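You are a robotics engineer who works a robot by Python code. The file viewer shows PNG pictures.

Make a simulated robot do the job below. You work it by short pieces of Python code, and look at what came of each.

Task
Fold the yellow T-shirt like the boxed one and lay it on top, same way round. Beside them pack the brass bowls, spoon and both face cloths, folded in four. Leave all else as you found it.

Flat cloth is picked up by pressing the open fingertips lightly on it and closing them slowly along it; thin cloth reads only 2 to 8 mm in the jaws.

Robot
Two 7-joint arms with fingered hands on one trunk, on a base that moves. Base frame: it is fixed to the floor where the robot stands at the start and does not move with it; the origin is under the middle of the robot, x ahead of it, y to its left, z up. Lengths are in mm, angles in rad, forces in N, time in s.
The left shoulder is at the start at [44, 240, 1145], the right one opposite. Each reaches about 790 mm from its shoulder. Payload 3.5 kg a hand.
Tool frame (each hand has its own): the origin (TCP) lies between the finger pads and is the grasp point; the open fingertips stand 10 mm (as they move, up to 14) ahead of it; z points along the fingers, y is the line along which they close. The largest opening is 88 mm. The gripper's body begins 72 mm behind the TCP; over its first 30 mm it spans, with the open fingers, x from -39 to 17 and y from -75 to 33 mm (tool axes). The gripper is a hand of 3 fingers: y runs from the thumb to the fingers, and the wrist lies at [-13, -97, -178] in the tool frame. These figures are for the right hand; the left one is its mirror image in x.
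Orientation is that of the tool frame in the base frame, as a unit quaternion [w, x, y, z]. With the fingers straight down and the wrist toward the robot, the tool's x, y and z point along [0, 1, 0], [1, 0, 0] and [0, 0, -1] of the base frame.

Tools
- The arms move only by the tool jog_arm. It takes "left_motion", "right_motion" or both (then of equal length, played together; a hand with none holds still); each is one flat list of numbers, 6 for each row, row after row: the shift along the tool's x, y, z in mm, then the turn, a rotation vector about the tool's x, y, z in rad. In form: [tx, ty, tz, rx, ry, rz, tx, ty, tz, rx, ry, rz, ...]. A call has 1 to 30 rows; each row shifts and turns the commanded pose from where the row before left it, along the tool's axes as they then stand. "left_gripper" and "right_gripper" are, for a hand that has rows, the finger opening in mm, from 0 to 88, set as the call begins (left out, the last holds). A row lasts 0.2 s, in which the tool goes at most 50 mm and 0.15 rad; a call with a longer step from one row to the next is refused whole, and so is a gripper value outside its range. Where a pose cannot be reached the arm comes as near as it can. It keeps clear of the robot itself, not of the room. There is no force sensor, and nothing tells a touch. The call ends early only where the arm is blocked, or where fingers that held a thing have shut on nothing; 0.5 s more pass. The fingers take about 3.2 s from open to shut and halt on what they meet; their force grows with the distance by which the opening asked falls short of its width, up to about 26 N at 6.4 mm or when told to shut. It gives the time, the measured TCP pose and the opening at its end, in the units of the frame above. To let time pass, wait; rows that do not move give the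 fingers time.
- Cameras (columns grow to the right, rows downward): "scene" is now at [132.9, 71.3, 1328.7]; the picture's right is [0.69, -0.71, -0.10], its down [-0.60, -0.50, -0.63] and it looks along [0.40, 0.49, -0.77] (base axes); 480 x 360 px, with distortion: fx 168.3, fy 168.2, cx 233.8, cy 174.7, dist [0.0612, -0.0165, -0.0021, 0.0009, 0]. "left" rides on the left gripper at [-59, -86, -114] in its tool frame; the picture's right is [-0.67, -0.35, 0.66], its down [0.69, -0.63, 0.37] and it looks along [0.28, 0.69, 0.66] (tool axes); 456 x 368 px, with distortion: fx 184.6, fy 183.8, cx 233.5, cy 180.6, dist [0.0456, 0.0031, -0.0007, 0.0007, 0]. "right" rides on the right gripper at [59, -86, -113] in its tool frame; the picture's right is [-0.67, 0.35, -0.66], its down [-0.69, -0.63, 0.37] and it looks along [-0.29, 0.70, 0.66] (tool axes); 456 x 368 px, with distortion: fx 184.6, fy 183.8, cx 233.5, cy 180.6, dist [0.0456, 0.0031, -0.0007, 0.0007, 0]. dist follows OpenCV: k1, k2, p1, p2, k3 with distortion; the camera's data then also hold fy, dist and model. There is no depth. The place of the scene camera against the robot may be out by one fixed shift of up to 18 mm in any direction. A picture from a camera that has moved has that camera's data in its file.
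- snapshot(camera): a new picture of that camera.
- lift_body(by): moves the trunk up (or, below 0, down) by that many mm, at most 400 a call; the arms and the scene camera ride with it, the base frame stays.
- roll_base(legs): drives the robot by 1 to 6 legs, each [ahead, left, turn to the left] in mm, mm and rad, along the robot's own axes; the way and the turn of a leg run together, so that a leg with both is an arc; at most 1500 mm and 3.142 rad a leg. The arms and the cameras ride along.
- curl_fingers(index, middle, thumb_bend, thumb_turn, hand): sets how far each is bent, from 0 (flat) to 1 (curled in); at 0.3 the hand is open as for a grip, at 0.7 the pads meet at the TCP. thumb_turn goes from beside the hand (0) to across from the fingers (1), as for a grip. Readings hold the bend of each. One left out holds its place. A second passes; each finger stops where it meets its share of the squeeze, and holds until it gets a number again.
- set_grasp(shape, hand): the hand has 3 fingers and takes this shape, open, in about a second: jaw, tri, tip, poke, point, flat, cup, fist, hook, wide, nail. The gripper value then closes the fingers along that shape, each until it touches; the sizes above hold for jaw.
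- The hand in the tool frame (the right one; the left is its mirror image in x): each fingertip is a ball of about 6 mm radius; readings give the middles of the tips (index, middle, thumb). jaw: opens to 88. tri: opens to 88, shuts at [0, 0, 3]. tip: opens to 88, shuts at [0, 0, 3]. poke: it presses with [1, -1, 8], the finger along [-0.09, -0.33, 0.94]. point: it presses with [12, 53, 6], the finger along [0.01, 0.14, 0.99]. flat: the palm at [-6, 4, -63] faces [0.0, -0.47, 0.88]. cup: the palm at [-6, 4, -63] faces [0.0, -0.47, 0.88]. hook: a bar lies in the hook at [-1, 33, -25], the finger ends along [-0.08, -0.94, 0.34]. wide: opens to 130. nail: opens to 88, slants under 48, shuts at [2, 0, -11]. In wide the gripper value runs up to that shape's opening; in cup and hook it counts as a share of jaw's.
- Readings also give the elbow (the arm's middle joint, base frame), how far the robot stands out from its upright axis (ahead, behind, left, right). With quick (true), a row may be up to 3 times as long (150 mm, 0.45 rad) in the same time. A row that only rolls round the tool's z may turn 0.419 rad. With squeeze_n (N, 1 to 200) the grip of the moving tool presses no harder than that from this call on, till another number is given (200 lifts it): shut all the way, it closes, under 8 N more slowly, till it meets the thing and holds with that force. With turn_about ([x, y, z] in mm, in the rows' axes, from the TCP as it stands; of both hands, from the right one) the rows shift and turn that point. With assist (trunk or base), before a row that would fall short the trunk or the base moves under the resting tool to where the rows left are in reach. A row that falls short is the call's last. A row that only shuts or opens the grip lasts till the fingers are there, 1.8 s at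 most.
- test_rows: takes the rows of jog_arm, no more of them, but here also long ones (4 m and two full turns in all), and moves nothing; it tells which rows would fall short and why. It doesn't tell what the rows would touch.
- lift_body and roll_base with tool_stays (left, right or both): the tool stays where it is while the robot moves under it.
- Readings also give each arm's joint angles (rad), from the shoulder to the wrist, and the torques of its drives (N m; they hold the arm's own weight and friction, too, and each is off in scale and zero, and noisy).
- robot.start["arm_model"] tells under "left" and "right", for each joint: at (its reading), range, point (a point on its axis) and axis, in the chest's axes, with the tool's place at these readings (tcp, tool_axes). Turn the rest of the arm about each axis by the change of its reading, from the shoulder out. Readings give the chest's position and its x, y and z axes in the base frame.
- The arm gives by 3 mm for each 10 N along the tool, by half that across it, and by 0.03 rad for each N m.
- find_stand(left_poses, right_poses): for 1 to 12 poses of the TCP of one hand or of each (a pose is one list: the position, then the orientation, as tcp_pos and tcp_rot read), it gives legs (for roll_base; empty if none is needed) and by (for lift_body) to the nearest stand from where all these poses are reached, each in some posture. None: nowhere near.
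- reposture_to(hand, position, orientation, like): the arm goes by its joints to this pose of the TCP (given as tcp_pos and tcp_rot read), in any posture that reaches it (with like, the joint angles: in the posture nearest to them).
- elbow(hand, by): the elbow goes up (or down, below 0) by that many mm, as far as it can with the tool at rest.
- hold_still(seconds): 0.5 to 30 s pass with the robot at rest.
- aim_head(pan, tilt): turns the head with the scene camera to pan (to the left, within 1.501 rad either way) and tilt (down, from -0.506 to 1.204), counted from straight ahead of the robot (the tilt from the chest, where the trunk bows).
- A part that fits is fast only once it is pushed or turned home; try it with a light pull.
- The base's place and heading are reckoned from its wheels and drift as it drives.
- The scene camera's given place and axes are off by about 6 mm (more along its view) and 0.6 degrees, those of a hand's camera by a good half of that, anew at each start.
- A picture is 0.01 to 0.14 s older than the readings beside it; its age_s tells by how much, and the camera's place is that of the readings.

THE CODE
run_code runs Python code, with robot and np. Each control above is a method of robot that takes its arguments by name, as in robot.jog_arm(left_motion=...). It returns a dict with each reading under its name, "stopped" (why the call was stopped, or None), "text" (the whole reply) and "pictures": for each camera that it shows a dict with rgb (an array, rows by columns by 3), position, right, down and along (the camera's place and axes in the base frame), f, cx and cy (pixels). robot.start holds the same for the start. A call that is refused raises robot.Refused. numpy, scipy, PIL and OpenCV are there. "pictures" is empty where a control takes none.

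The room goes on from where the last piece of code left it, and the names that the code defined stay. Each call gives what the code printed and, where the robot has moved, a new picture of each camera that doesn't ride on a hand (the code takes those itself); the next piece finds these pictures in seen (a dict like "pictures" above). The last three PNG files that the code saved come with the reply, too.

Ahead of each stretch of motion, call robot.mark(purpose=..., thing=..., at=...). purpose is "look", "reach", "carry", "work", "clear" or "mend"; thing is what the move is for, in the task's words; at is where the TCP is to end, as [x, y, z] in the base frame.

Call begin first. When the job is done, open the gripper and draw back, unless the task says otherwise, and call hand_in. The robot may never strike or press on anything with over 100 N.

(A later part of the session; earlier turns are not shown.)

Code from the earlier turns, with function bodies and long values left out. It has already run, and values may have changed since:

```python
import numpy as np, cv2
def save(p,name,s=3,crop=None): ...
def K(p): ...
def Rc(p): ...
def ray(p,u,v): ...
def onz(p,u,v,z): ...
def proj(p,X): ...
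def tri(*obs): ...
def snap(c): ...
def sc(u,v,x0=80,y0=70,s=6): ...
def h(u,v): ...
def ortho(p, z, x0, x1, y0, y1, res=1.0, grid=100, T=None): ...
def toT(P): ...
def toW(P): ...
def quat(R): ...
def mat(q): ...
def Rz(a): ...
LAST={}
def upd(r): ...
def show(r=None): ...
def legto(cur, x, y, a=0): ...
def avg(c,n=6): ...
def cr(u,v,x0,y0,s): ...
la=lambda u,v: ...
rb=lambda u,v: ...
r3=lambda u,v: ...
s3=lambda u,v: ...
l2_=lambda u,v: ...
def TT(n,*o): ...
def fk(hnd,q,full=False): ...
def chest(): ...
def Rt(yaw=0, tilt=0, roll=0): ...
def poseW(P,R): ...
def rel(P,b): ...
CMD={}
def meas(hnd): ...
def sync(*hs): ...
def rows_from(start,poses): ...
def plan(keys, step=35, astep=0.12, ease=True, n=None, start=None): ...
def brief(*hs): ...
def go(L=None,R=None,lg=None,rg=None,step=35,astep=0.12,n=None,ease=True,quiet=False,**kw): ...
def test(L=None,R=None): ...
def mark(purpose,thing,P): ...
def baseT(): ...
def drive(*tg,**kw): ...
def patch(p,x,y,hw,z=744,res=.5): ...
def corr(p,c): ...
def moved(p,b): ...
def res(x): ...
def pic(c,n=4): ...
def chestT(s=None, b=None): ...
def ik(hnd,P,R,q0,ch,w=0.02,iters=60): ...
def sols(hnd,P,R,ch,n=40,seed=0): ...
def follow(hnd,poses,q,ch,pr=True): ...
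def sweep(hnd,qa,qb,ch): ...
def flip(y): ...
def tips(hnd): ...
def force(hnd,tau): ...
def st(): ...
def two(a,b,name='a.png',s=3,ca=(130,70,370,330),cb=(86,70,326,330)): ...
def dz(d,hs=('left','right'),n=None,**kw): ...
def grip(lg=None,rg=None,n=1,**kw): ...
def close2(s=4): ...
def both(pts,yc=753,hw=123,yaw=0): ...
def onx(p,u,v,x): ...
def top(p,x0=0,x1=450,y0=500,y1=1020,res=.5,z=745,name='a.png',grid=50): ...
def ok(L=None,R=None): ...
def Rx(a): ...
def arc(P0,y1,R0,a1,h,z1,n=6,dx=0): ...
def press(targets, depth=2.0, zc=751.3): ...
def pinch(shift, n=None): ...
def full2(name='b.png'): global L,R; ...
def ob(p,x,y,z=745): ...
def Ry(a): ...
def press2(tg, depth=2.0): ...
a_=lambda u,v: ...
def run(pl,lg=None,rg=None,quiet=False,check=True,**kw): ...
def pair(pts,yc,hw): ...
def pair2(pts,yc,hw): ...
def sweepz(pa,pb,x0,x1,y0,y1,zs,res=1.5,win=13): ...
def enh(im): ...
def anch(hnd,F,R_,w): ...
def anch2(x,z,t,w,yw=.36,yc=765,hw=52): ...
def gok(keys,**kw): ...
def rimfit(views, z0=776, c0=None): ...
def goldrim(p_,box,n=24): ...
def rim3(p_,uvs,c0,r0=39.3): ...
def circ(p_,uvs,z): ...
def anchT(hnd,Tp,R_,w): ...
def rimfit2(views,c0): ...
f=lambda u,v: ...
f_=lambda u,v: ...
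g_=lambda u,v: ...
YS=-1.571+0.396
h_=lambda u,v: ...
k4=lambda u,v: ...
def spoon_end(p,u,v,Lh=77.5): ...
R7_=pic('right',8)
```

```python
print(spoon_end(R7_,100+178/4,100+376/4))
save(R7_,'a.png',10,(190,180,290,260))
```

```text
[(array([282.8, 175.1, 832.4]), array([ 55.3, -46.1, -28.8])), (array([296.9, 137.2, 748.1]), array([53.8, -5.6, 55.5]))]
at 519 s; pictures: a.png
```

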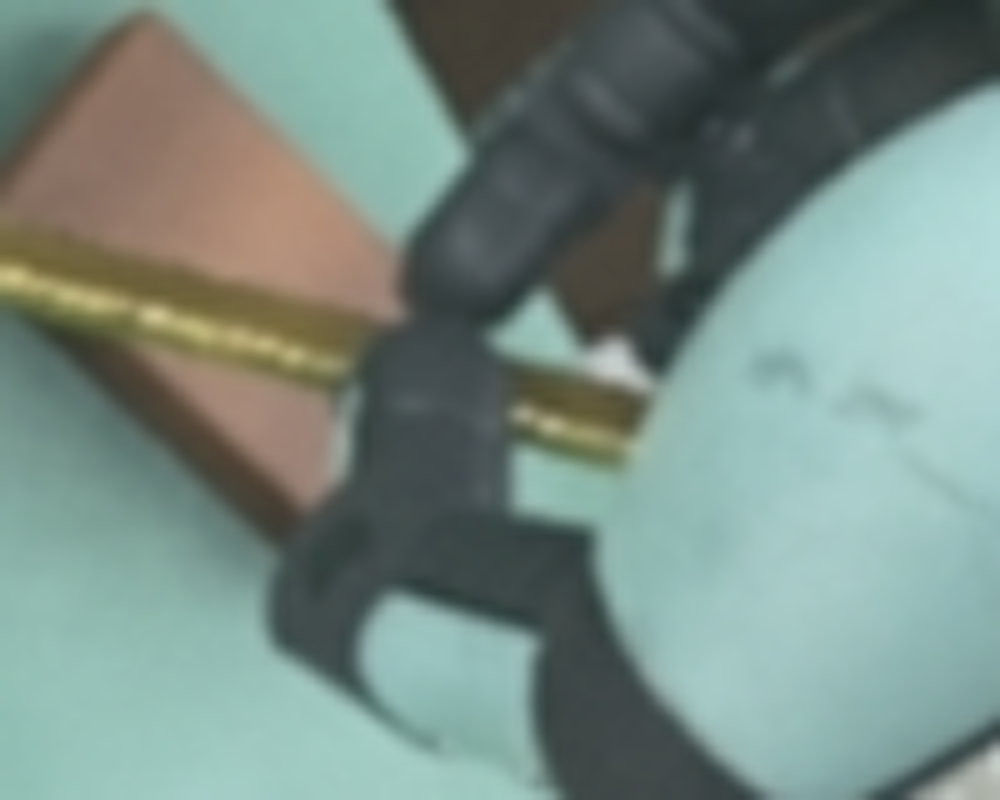

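```python
brief('right'); q0=np.array(LAST['right_joint angles']); ch=chestT()
for yw,Pp in ((-1.57,(218,140,741)),(-1.35,(220,130,741)),(YS,(224,132,741))):
    follow('right',[CMD['right'],(Pp,Rt(yw,0)),(np.array(Pp)+[10,2,10],Rt(yw,0))],q0,ch)
```

```text
right [247.7 109.8 797.1] err [-0.3 -0.2  0.1] 0.002 grip 1.6 q [0.424, 1.101, 0.593, 1.698, 1.286, -2.265, 1.691] el [-48. 234. 829.]
  right [248. 110. 797.] [ 0.43  1.1   0.58  1.7   1.28 -2.26  1.7 ] 0.0 0.0 [-45. 232. 827.]
  right [218 140 741] [ 0.4   0.98  0.47  1.81  1.38 -2.66  2.39] 0.0 0.0 [-53. 250. 793.]
  right [228 142 751] [ 0.44  1.02  0.44  1.78  1.44 -2.69  2.43] 0.0 0.0 [-42. 246. 802.]
  right [248. 110. 797.] [ 0.43  1.1   0.58  1.7   1.28 -2.26  1.7 ] 0.0 0.0 [-45. 232. 827.]
  right [220 130 741] [ 0.33  0.98  0.55  1.82  1.21 -2.35  1.95] 0.2 0.001 [-70. 247. 792.]
  right [230 132 751] [ 0.38  0.99  0.53  1.8   1.24 -2.39  1.98] 0.0 0.0 [-58. 246. 797.]
  right [248. 110. 797.] [ 0.43  1.1   0.58  1.7   1.28 -2.26  1.7 ] 0.0 0.0 [-45. 232. 827.]
  right [224 132 741] [ 0.29  0.97  0.58  1.84  1.18 -2.18  1.71] 0.3 0.0 [-81. 246. 792.]
  right [234 134 751] [ 0.33  1.    0.56  1.82  1.2  -2.22  1.73] 0.0 0.0 [-69. 244. 797.]
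at 519 s; pictures: none, as the robot has not moved
```

```python
mark('mend','spoon',(220,131,742))
go(None,[((234,122,781),Rt(-1.26,0)),((224,129,760),Rt(-1.33,0)),((220,131,742),Rt(-1.35,0))],step=9,quiet=True); st(); print(LAST['right_fingertips'])
R7_=pic('right',6); save(R7_,'a.png',4,(100,100,360,330))
```

```text
left [431.7 862.8 944.2] err [-0.1 -1.3  0.2] g 91.6 tipz [947.1 948.  938.8] tau [14.99, 5.07, 5.62, 1.11, 0.05, 0.35] bend [0.29, 0.29, 0.37, 0.97]
right [219.1 131.2 742.1] err [-0.9  0.2  0.1] g 1.6 tipz [751.5 790.3 752.7] tau [4.17, 13.34, 3.62, 2.68, -0.34, -0.1] bend [0.75, 0.99, 0.5, 1.0]
[[3.2, 5.7, -9.4], [-6.9, -2.3, -48.2], [0.9, -8.5, -10.6]]
at 522 s; pictures: scene, a.png
```

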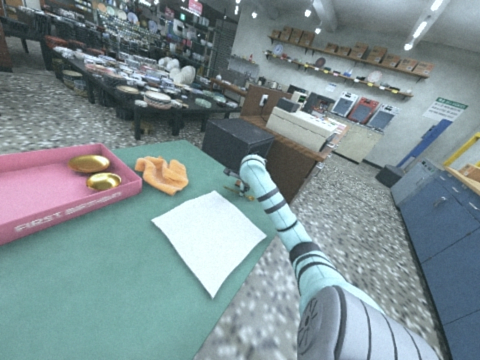

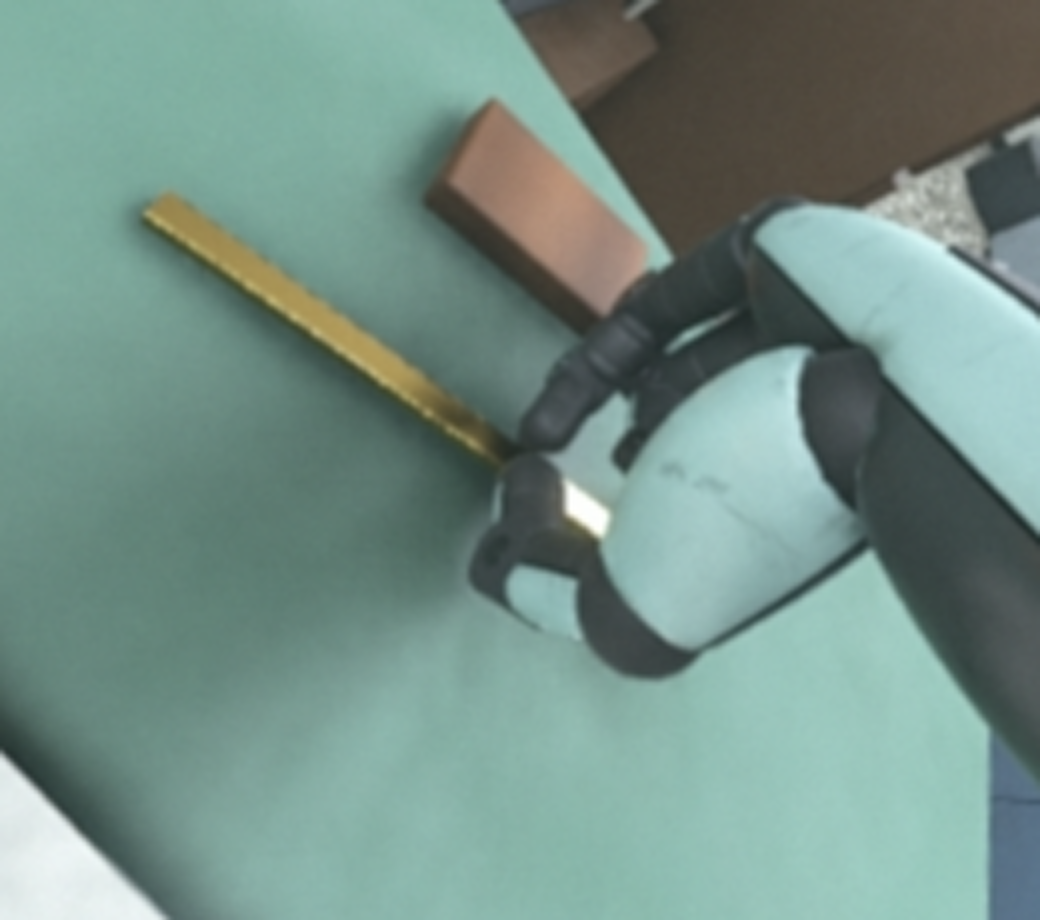

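```python
grip(None,18)
go(None,[((224,133,760),Rt(-1.35,0)),((234,136,778),Rt(-1.35,0))],step=15,quiet=True)
upd(robot.set_grasp(shape='jaw',hand='right')); st()
R8_=pic('right',8); save(R8_,'a.png',4,(100,100,360,340))
im=top(R8_,140,320,40,200,0.2,z=746,name='b.png',grid=20)
```

```text
left [431.7 862.8 944.2] err [-0.1 -1.3  0.2] g 91.6 tipz [947.1 948.  938.8] tau [15.02, 4.99, 5.61, 1.3, 0.07, 0.35] bend [0.29, 0.29, 0.37, 0.97]
right [233.7 135.6 777.6] err [-0.3 -0.4 -0.4] g 78.0 tipz [775.4 773.9 775.4] tau [4.72, 13.55, 3.39, 2.32, -0.31, -0.12] bend [0.32, 0.34, 0.36, 0.98]
at 525 s; pictures: scene, a.png, b.png
```

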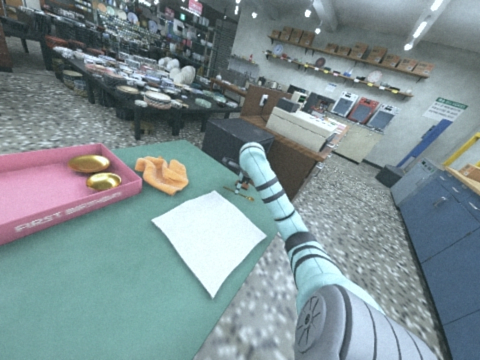

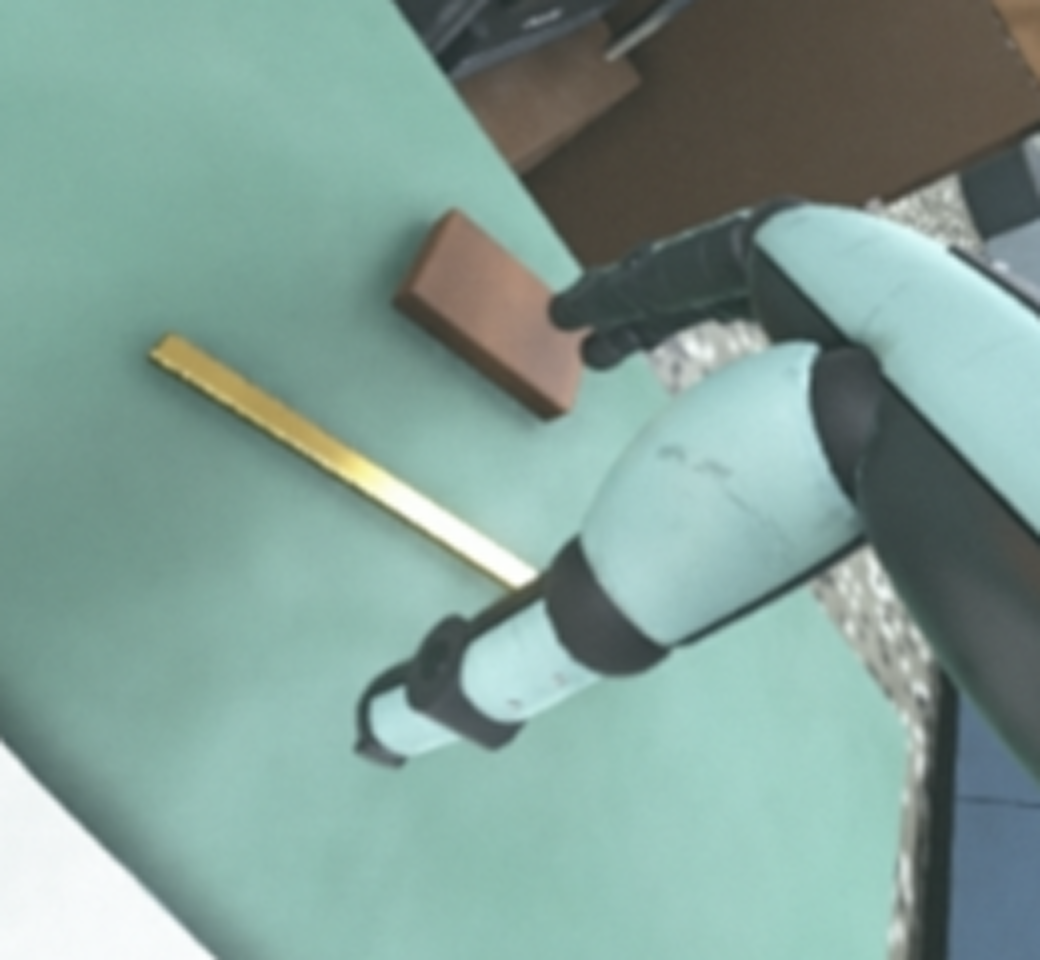

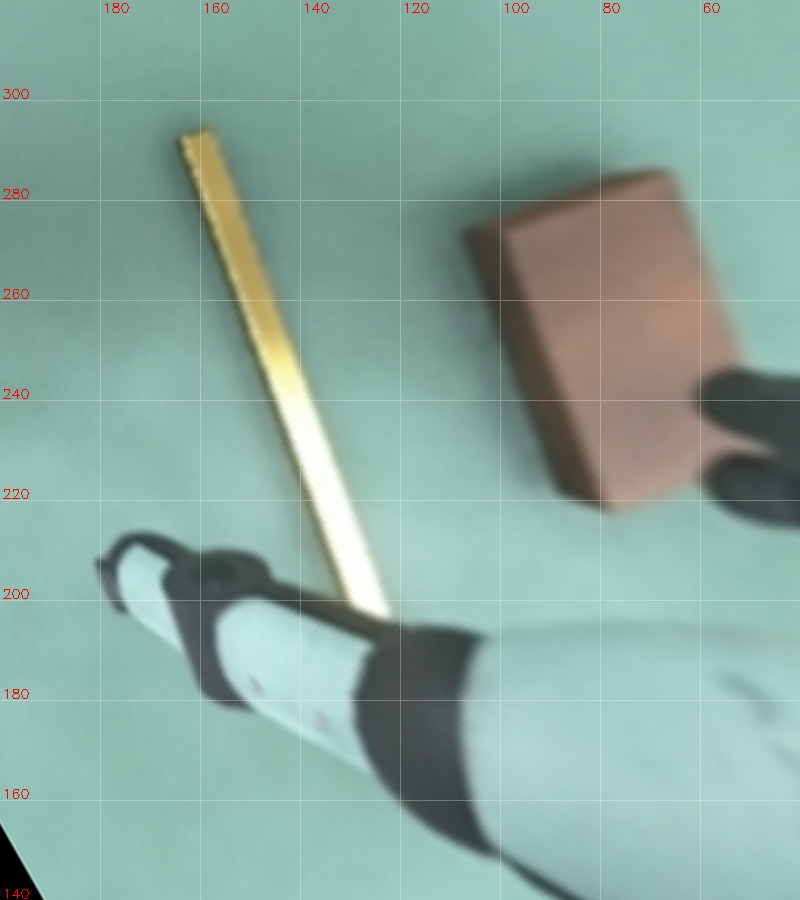

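```python
YS=-1.236
mark('reach','spoon',(233.5,138.7,750.5))
go(None,[((233.5,138.7,770),Rt(YS,0.03)),((233.5,138.7,754),Rt(YS,0.03))],rg=20,n=12,quiet=True); st(); print(LAST['right_fingertips'],tips('right').round(1))
R9_=pic('right',8); save(R9_,'a.png',7,(160,150,300,290))
```

```text
left [431.7 862.8 944.2] err [-0.2 -1.3  0.2] g 91.6 tipz [947.1 948.  938.8] tau [15.05, 5.21, 5.68, 1.24, 0.06, 0.36] bend [0.29, 0.29, 0.37, 0.97]
right [232.7 139.4 754. ] err [-0.8  0.7  0. ] g 20.8 tipz [750.6 751.3 751. ] tau [3.94, 12.84, 3.61, 2.67, -0.35, -0.11] bend [0.61, 0.61, 0.6, 1.0]
[[4.7, 15.7, 3.8], [-9.4, 16.4, 3.1], [0.5, -17.7, 2.6]] [[242.4 126.  750.6]
 [229.3 120.7 751.3]
 [227.4 156.2 751. ]]
at 528 s; pictures: scene, a.png
```

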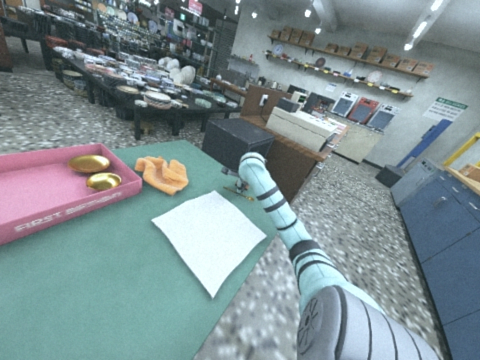

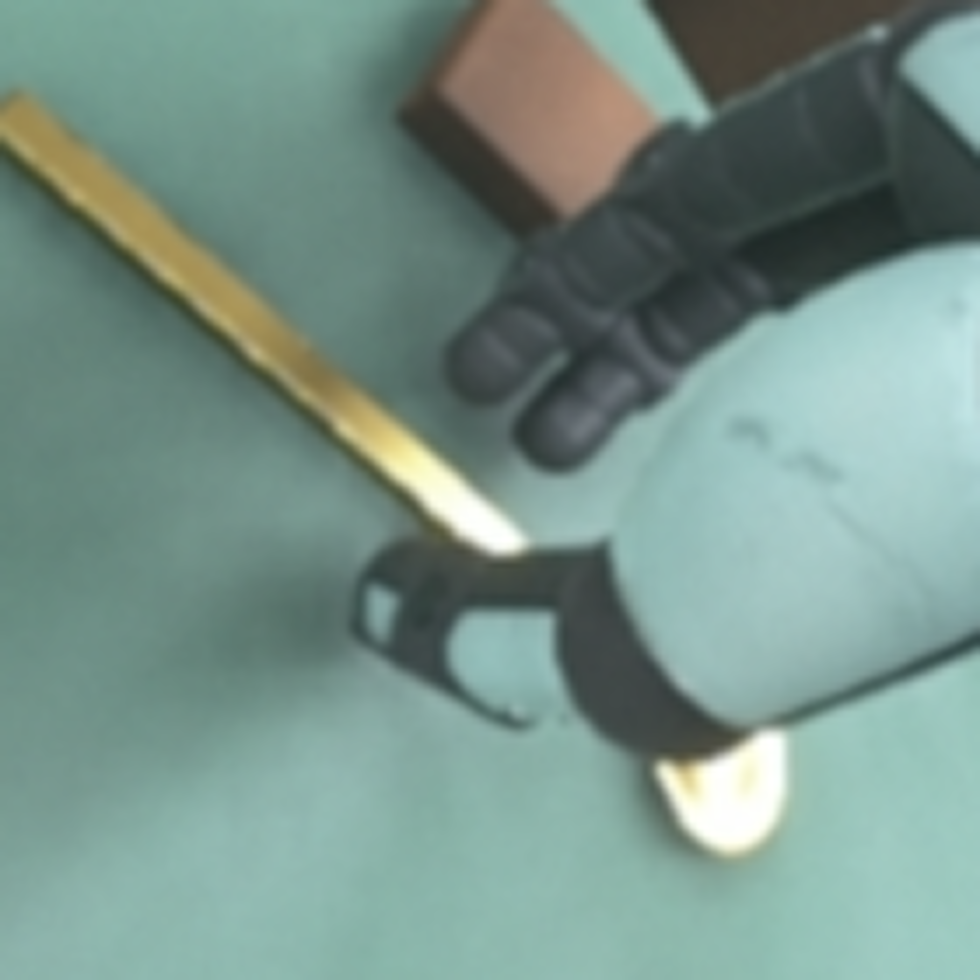

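```python
for z_ in (750.5,749.3):
    go(None,[((233.8,138.4,z_),Rt(YS,0.03))],quiet=True)
    e_=meas('right')[0]-CMD['right'][0]
    print(z_,e_.round(1),LAST['right_joint torques'],tips('right')[:,2].round(1))
    if e_[2]>0.5: break
grip(None,0,squeeze_n=8); st(); print(LAST['right_fingertips'])
R9_=pic('right',8); save(R9_,'a.png',7,(160,150,300,290))
```

```text
750.5 [-0.9 -0.6  0.3] [4.46, 13.76, 3.57, 2.36, -0.32, 0.0, -0.01] [747.4 748.1 747.7]
749.3 [-0.9  0.1  1. ] [3.98, 12.62, 2.84, 2.13, -0.26, 0.05, 0.0] [746.9 747.6 747.2]
left [431.6 863.3 944.3] err [-0.3 -0.9  0.3] g 91.6 tipz [947.2 948.1 938.9] tau [14.72, 4.86, 5.44, 1.03, 0.02, 0.37] bend [0.29, 0.29, 0.37, 0.97]
right [233.3 138.  751.8] err [-0.5 -0.4  2.5] g 0.0 tipz [749.2 748.8 749.7] tau [2.94, 10.66, 2.09, 1.82, 0.34, -0.01] bend [0.71, 0.71, 0.69, 1.0]
[[5.2, 1.1, 2.6], [-10.1, 1.4, 3.0], [0.3, -5.6, 1.9]]
at 531 s; pictures: scene, a.png
```

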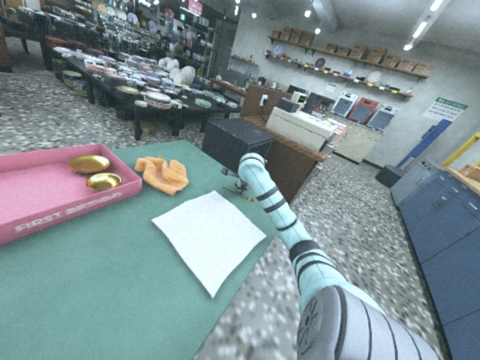

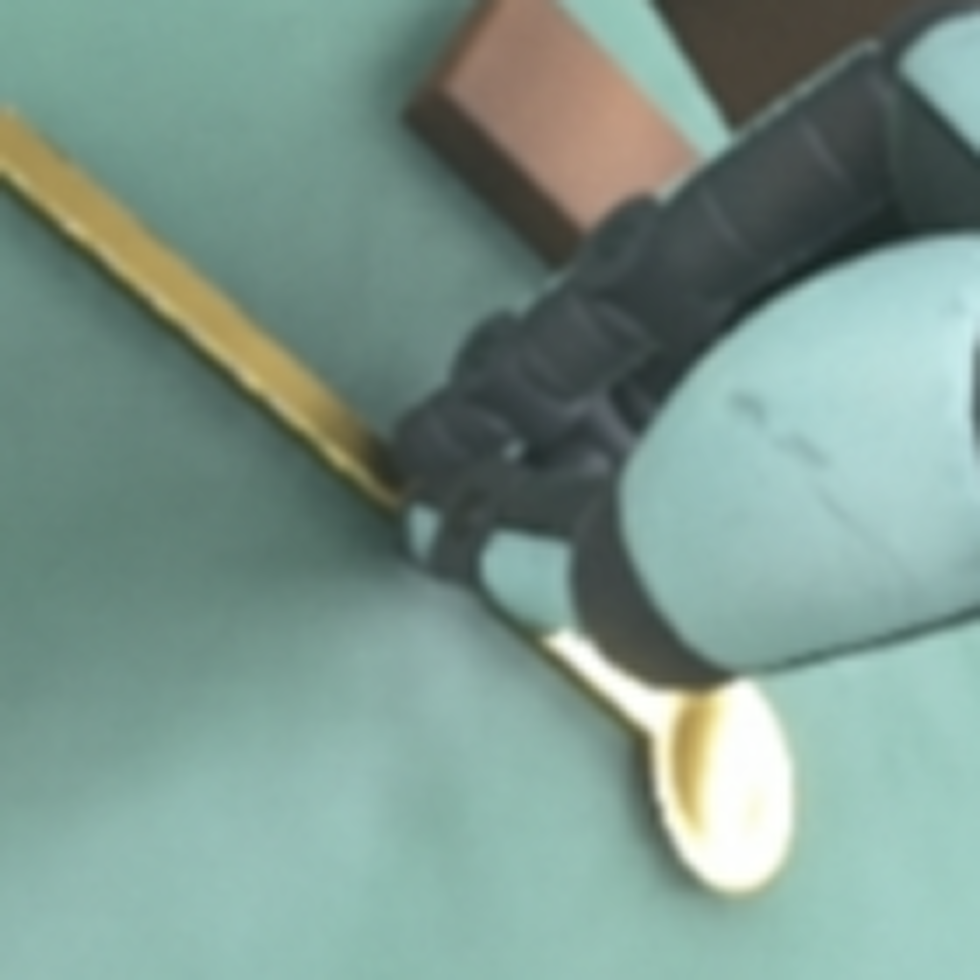

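```python
mark('mend','spoon',(225,136,737))
go(None,[((233,138,760),Rt(YS,0.02)),((228,137,772),Rt(YS,0.0))],step=12,quiet=True)
upd(robot.set_grasp(shape='nail',hand='right'))
go(None,[((227,137,752),Rt(YS,0.0))],rg=18,n=12,quiet=True); st(); print(LAST['right_fingertips'],tips('right').round(1))
R8_=pic('right',8); save(R8_,'a.png',4,(100,100,360,340))
im=top(R8_,160,320,90,200,0.16,z=743.7,name='b.png',grid=10)
```

```text
left [431.7 862.8 944.2] err [-0.1 -1.3  0.2] g 91.6 tipz [947.1 948.  938.8] tau [14.91, 5.12, 5.47, 1.13, 0.07, 0.35] bend [0.29, 0.29, 0.37, 0.97]
right [227.  136.5 751.4] err [-0.  -0.5 -0.6] g 17.2 tipz [761.5 789.9 763. ] tau [4.1, 13.07, 3.57, 2.5, -0.33, -0.05] bend [0.71, 0.93, 0.5, 1.0]
[[2.1, 14.5, -10.1], [-6.6, -2.5, -38.5], [1.8, -16.0, -11.6]] [[233.7 123.5 761.5]
 [219.8 136.7 789.9]
 [223.3 152.2 763. ]]
at 538 s; pictures: scene, a.png, b.png
```

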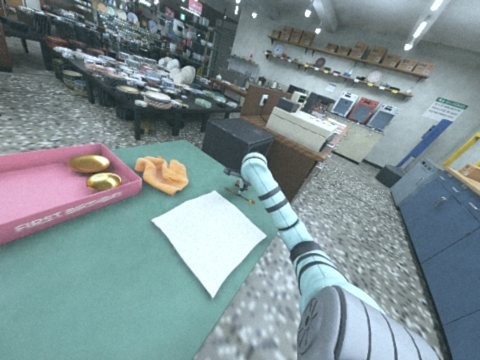

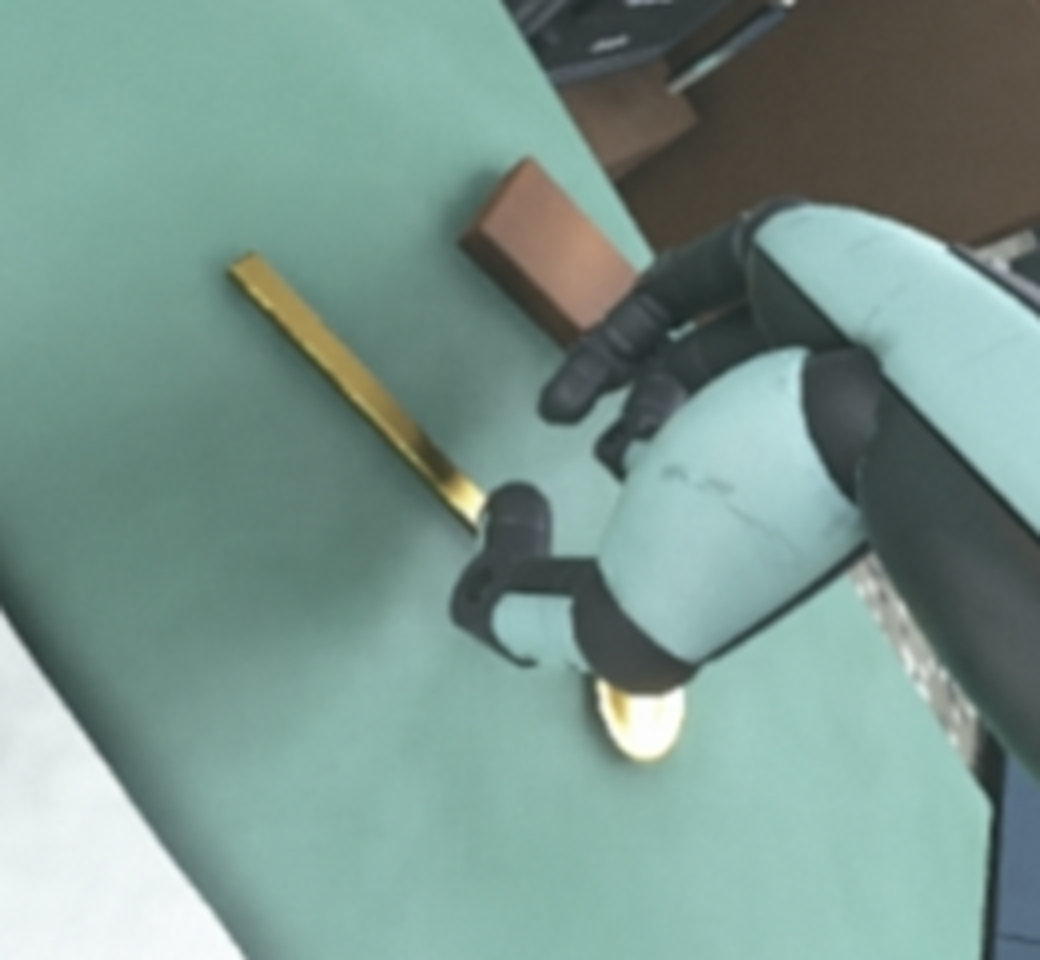

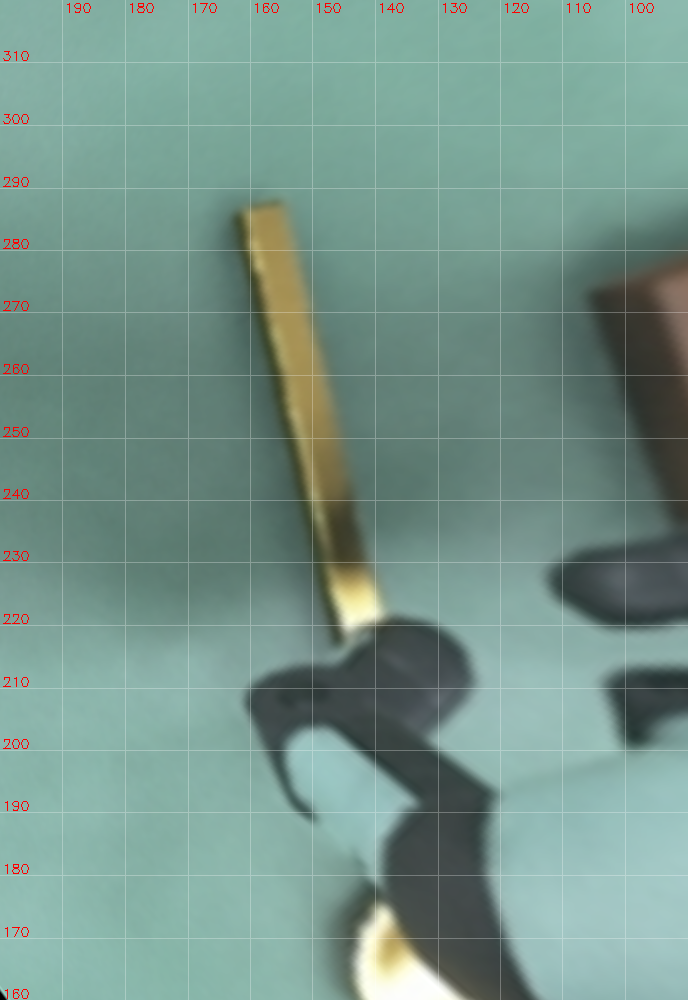

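```python
YS=-1.335
mark('reach','spoon',(218,140.5,737))
go(None,[((218,140.5,743),Rt(YS,0.02)),((218,140.5,738),Rt(YS,0.02))],step=6,quiet=True)
for z_ in (736.5,735.3):
    go(None,[((218,140.5,z_),Rt(YS,0.02))],quiet=True)
    e_=meas('right')[0]-CMD['right'][0]
    print(z_,e_.round(1),LAST['right_joint torques'],tips('right')[:,2].round(1))
    if e_[2]>1.0: break
grip(None,0,squeeze_n=5); st(); print(LAST['right_fingertips'])
R9_=pic('right',8); save(R9_,'a.png',7,(160,150,300,290))
```

```text
736.5 [-0.3 -0.9  0.2] [3.8, 12.62, 3.46, 2.5, -0.34, -0.08, -0.02] [747.1 775.1 748. ]
735.3 [-0.5 -1.6 -0.3] [3.28, 12.77, 3.38, 2.6, -0.33, -0.1, 0.01] [747.3 773.5 747.1]
left [431.6 863.  944.3] err [-0.2 -1.1  0.3] g 91.6 tipz [947.2 948.1 938.9] tau [14.91, 5.31, 5.6, 1.06, 0.05, 0.38] bend [0.29, 0.29, 0.37, 0.97]
right [217.5 139.1 735.4] err [-0.5 -1.4  0.1] g 3.0 tipz [747.  778.2 747. ] tau [3.86, 12.56, 3.02, 2.24, -0.17, -0.09] bend [0.75, 0.96, 0.5, 1.0]
[[5.0, 4.8, -11.5], [-7.6, -2.9, -42.9], [2.0, -9.7, -11.8]]
at 542 s; pictures: scene, a.png
```

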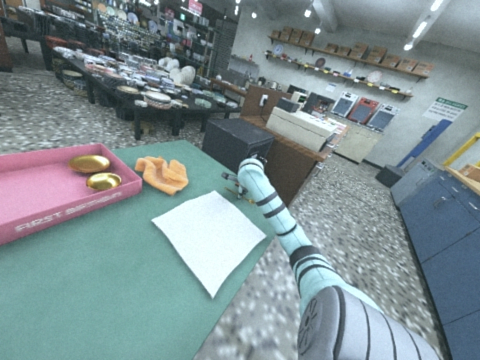

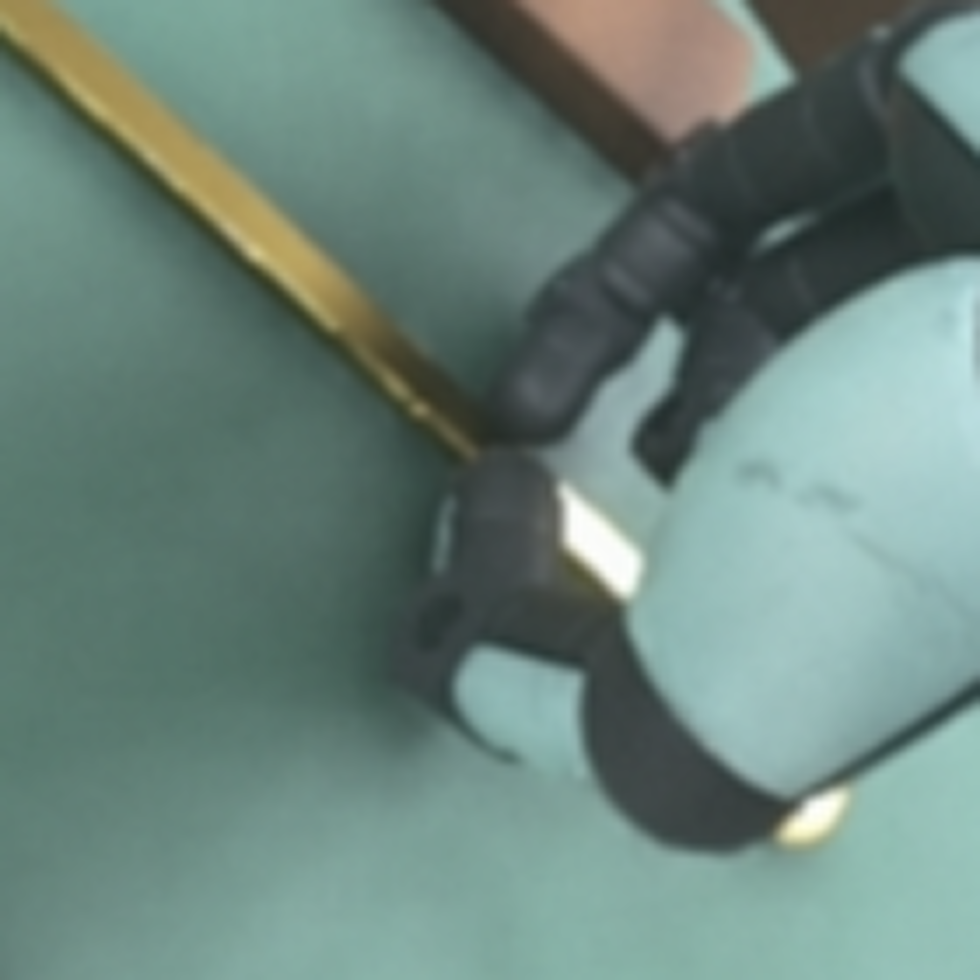

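```python
mark('carry','spoon',(465,635,742))
go(None,[((218,140.5,752),Rt(YS,0.02))],n=3,ease=False,quiet=True); st(); print(LAST['right_fingertips'])
R10=pic('right',8); save(R10,'a.png',4,(100,100,360,340))
```

```text
left [431.7 862.8 944.4] err [-0.1 -1.3  0.4] g 91.6 tipz [947.3 948.2 939. ] tau [14.69, 4.92, 5.6, 1.14, 0.04, 0.35] bend [0.29, 0.29, 0.37, 0.97]
right [217.6 138.9 751.6] err [-0.4 -1.6 -0.4] g 2.0 tipz [761.8 799.5 763.2] tau [4.39, 13.43, 3.79, 2.7, -0.31, -0.11] bend [0.75, 1.0, 0.5, 1.0]
[[4.8, 4.9, -10.1], [-7.2, -1.5, -47.9], [2.0, -9.7, -11.8]]
at 543 s; pictures: scene, a.png
```

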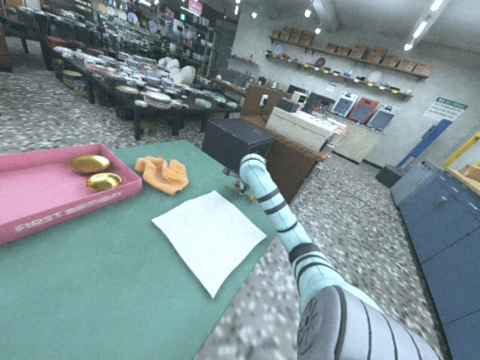

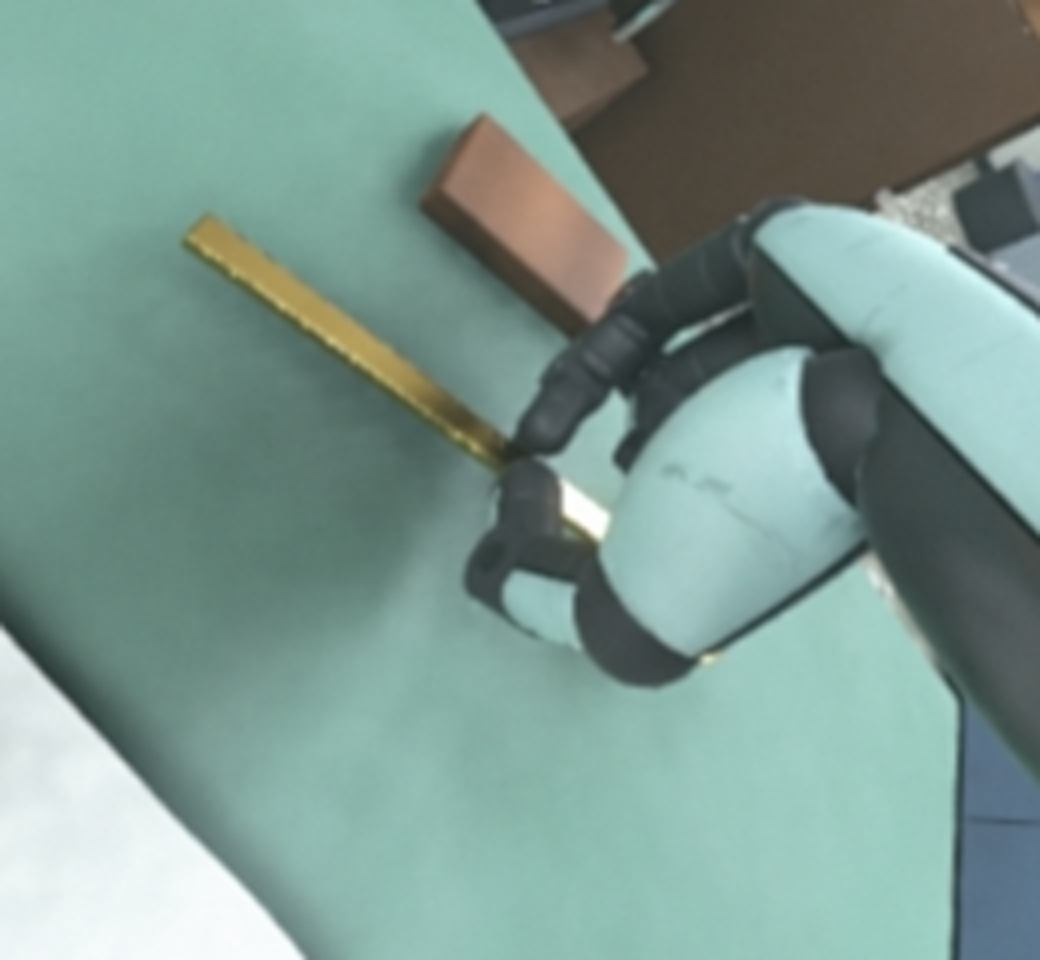

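```python
for Lh in (66,68,70): print(Lh,spoon_end(R10,100+197/4,100+228/4,Lh)[1])
print(toT(onz(R10,100+197/4,100+228/4,743.7)))
S=pic('scene',12); u_,v_=[int(a) for a in proj(S,toW((220,140,755)))]; save(S,'a.png',14,(u_-35,v_-30,u_+35,v_+30))
```

```text
66 (array([284.1, 167.2, 758.3]), array([ 69. , -11. ,  -0.4]))
68 (array([284.1, 167.2, 758.3]), array([ 69. , -11. ,  -0.4]))
70 (array([285. , 164.8, 754.7]), array([69.4, -8.6,  3.3]))
[288.0731 157.6336 743.7   ]
Traceback (most recent call last):
  File "code204", line 4, in <module>
    S=pic('scene',12); u_,v_=[int(a) for a in proj(S,toW((220,140,755)))]; save(S,'a.png',14,(u_-35,v_-30,u_+35,v_+30))
                              ~~~^^^
TypeError: only length-1 arrays can be converted to Python scalars
at 543 s; pictures: none, as the robot has not moved
```

```python
grip(None,0,squeeze_n=16); print(LAST['right_fingertips'],LAST['right_grip_width'])
go(None,[((218,140.5,762),Rt(YS,0.02))],n=3,ease=False,quiet=True); st(); print(LAST['right_fingertips'])
R11=pic('right',8); save(R11,'a.png',4,(100,100,360,340))
```

```text
[[2.3, 4.2, -9.9], [-7.4, -2.0, -49.1], [1.9, -9.5, -10.9]] 0.6
left [431.7 862.8 944.2] err [-0.1 -1.3  0.2] g 91.6 tipz [947.1 948.  938.8] tau [14.91, 5.26, 5.57, 1.09, 0.07, 0.36] bend [0.29, 0.29, 0.37, 0.97]
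right [217.9 139.1 760.8] err [-0.1 -1.4 -1.2] g 0.0 tipz [770.8 809.9 771.5] tau [4.57, 13.84, 3.5, 2.29, -0.34, -0.07] bend [0.75, 1.0, 0.5, 1.0]
[[2.3, 4.2, -9.9], [-7.4, -2.0, -49.1], [1.9, -9.5, -10.9]]
at 545 s; pictures: scene, a.png
```

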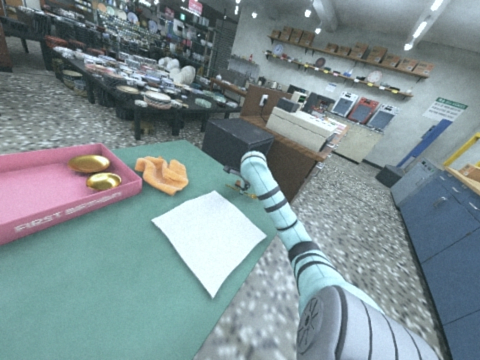

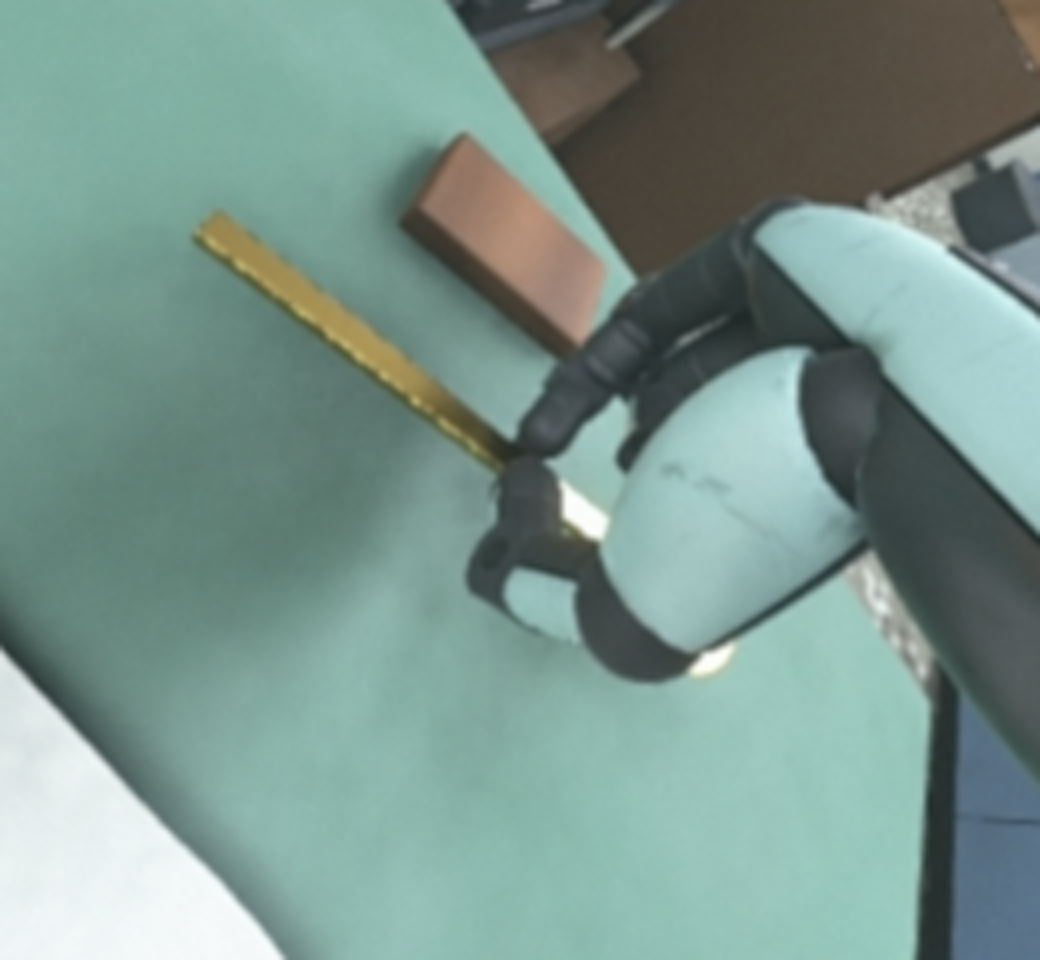

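```python
go(None,[((228,150,780),Rt(YS+.03,0.02)),((290,260,800),Rt(-1.0,0.02))],step=16,astep=0.06); print(LAST['right_fingertips'],LAST['right_grip_width'])
R12=pic('right',6); save(R12,'a.png',4,(100,100,360,340))
```

```text
right [289.5 259.1 799.4] err [-0.5 -0.9 -0.6] 0.006 grip 0.0 q [0.55, 1.248, 0.188, 2.002, 1.588, -2.417, 2.19] el [-20. 227. 864.]
[[2.3, 4.2, -9.9], [-7.4, -2.0, -49.1], [1.9, -9.5, -10.9]] 0.0
at 547 s; pictures: scene, a.png
```

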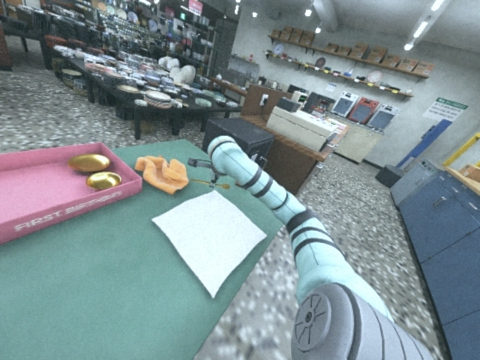

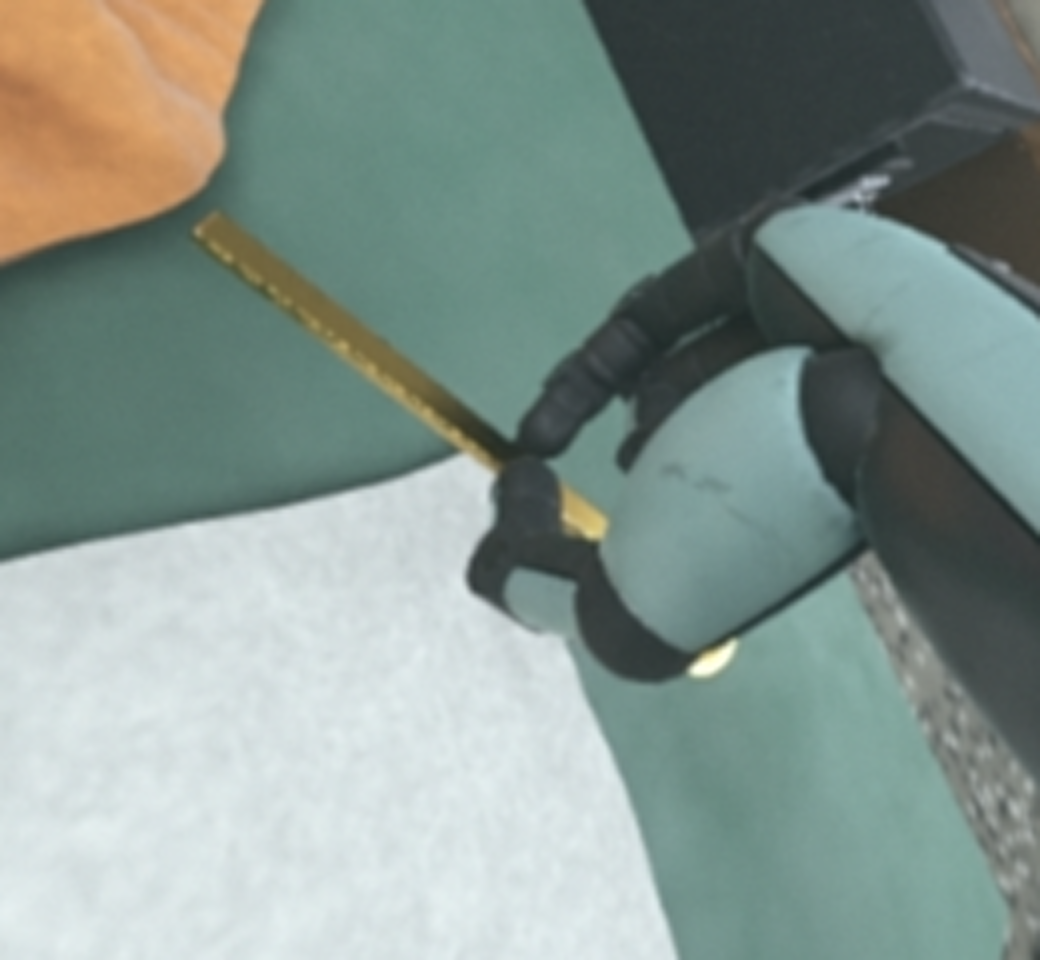

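```python
mark('carry','spoon',(474,630,740))
go(None,[((350,430,828),Rt(-0.55,0.0)),((440,600,830),Rt(-0.08,-0.12)),((474,630,810),Rt(0.02,-0.2))],step=24,astep=0.08); print(LAST['right_fingertips'],LAST['right_grip_width'])
R12=pic('right',6); save(R12,'a.png',2.5)
Lp=pic('left',6); save(Lp,'b.png',4,(180,30,440,250))
print(follow('right',[CMD['right'],((474,630,740),Rt(0.02,-0.2))],np.array(LAST['right_joint angles']),chestT()))
```

```text
right [473.2 628.7 809.4] err [-0.8 -1.3 -0.6] 0.004 grip 0.0 q [1.541, 0.511, -0.443, 1.234, 1.367, -2.126, 1.318] el [196. 465. 884.]
[[2.3, 4.2, -9.9], [-7.4, -2.0, -49.1], [1.9, -9.5, -10.9]] 0.0
  right [474. 630. 810.] [ 1.55  0.5  -0.45  1.21  1.35 -2.11  1.31] 0.1 0.0 [200. 468. 883.]
  right [474 630 740] [ 1.44  0.48 -0.49  1.2   1.21 -1.92  1.22] 0.1 0.001 [187. 463. 848.]
[ 1.4358  0.4811 -0.4946  1.2039  1.2115 -1.919   1.2214]
at 552 s; pictures: scene, a.png, b.png
```

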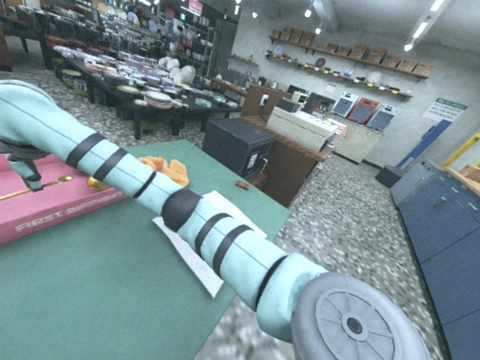

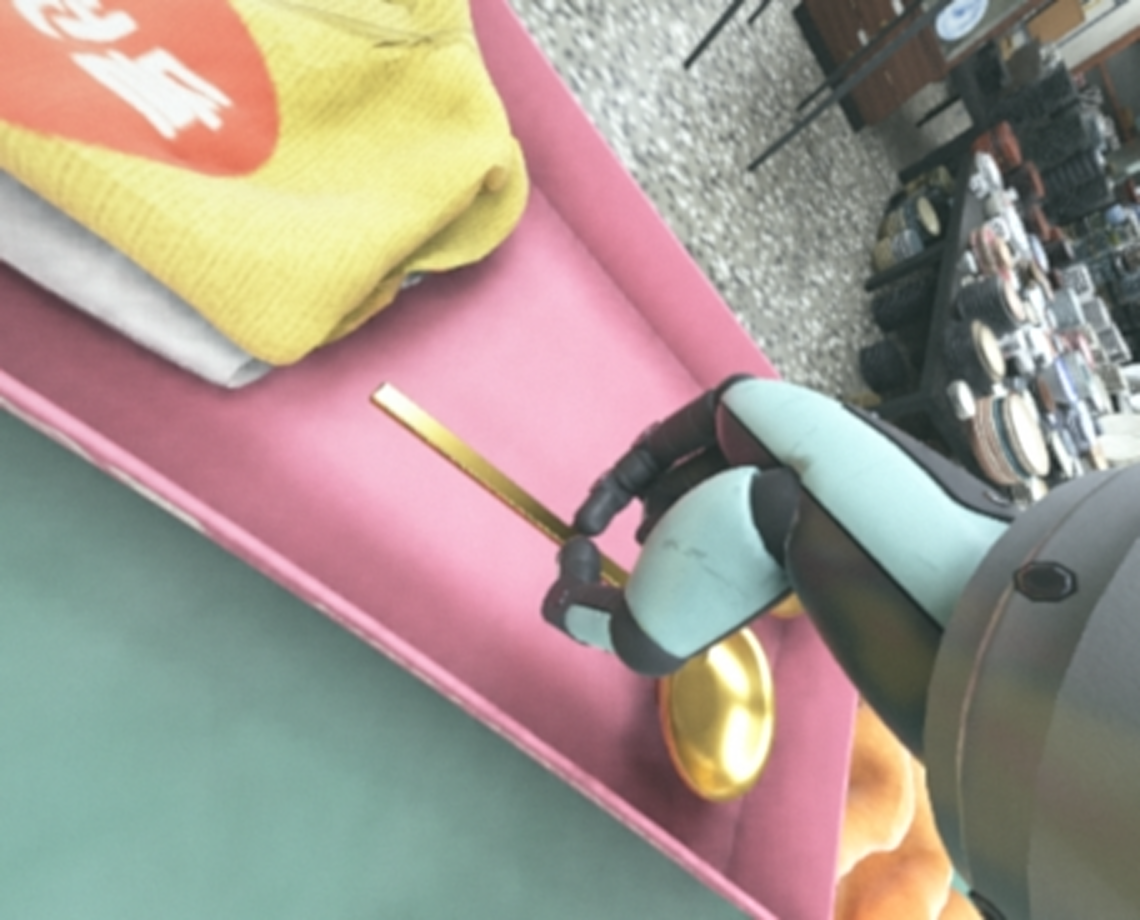

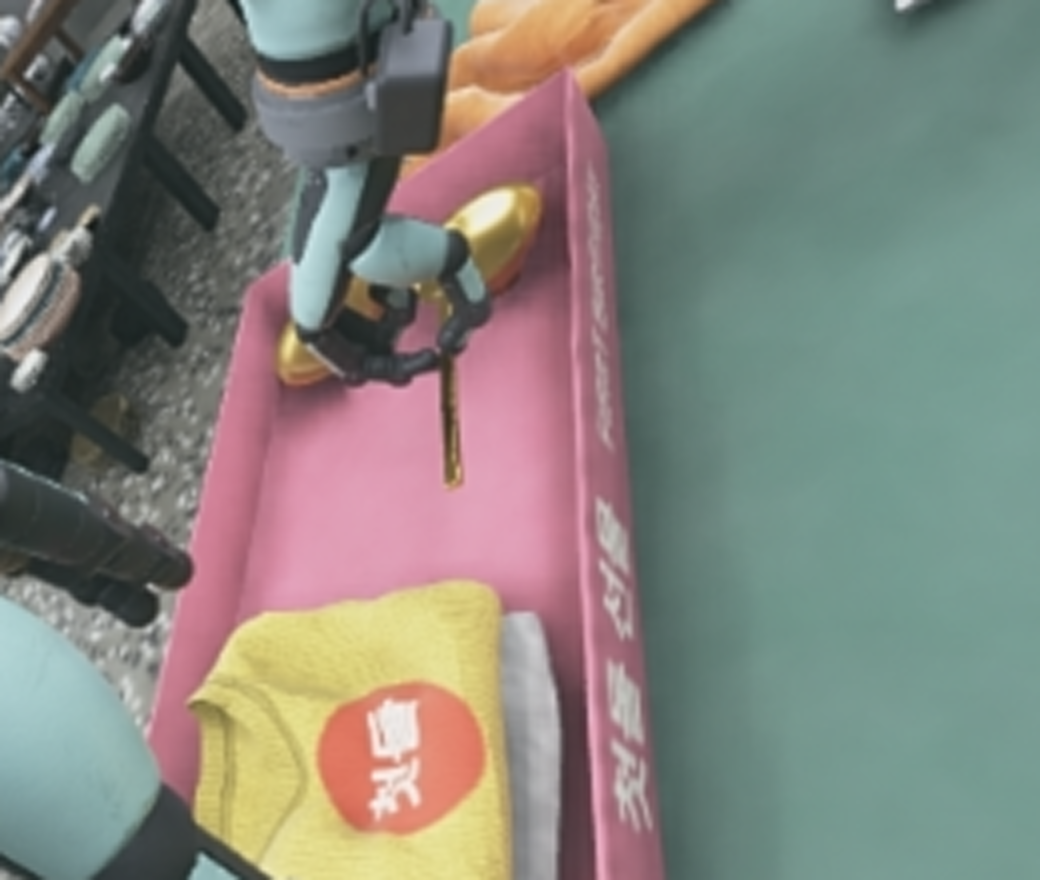

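```python
mark('carry','spoon',(468,632,742))
go(None,[((469,632,770),Rt(0.03,-0.2)),((468,632,752),Rt(0.03,-0.2)),((468,632,742.5),Rt(0.03,-0.2))],step=12,quiet=True); st()
Lp=pic('left',6); save(Lp,'b.png',6,(230,50,400,220))
```

```text
left [431.9 864.1 944. ] err [0. 0. 0.] g 91.6 tipz [946.9 947.8 938.6] tau [15.03, 5.05, 5.61, 1.07, 0.07, 0.35] bend [0.29, 0.29, 0.37, 0.97]
right [467.1 631.  742.2] err [-0.9 -1.  -0.3] g 0.0 tipz [751.8 790.7 753.6] tau [13.39, 4.64, 3.24, 3.3, -0.18, 0.04] bend [0.76, 1.0, 0.5, 1.0]
at 554 s; pictures: scene, b.png
```

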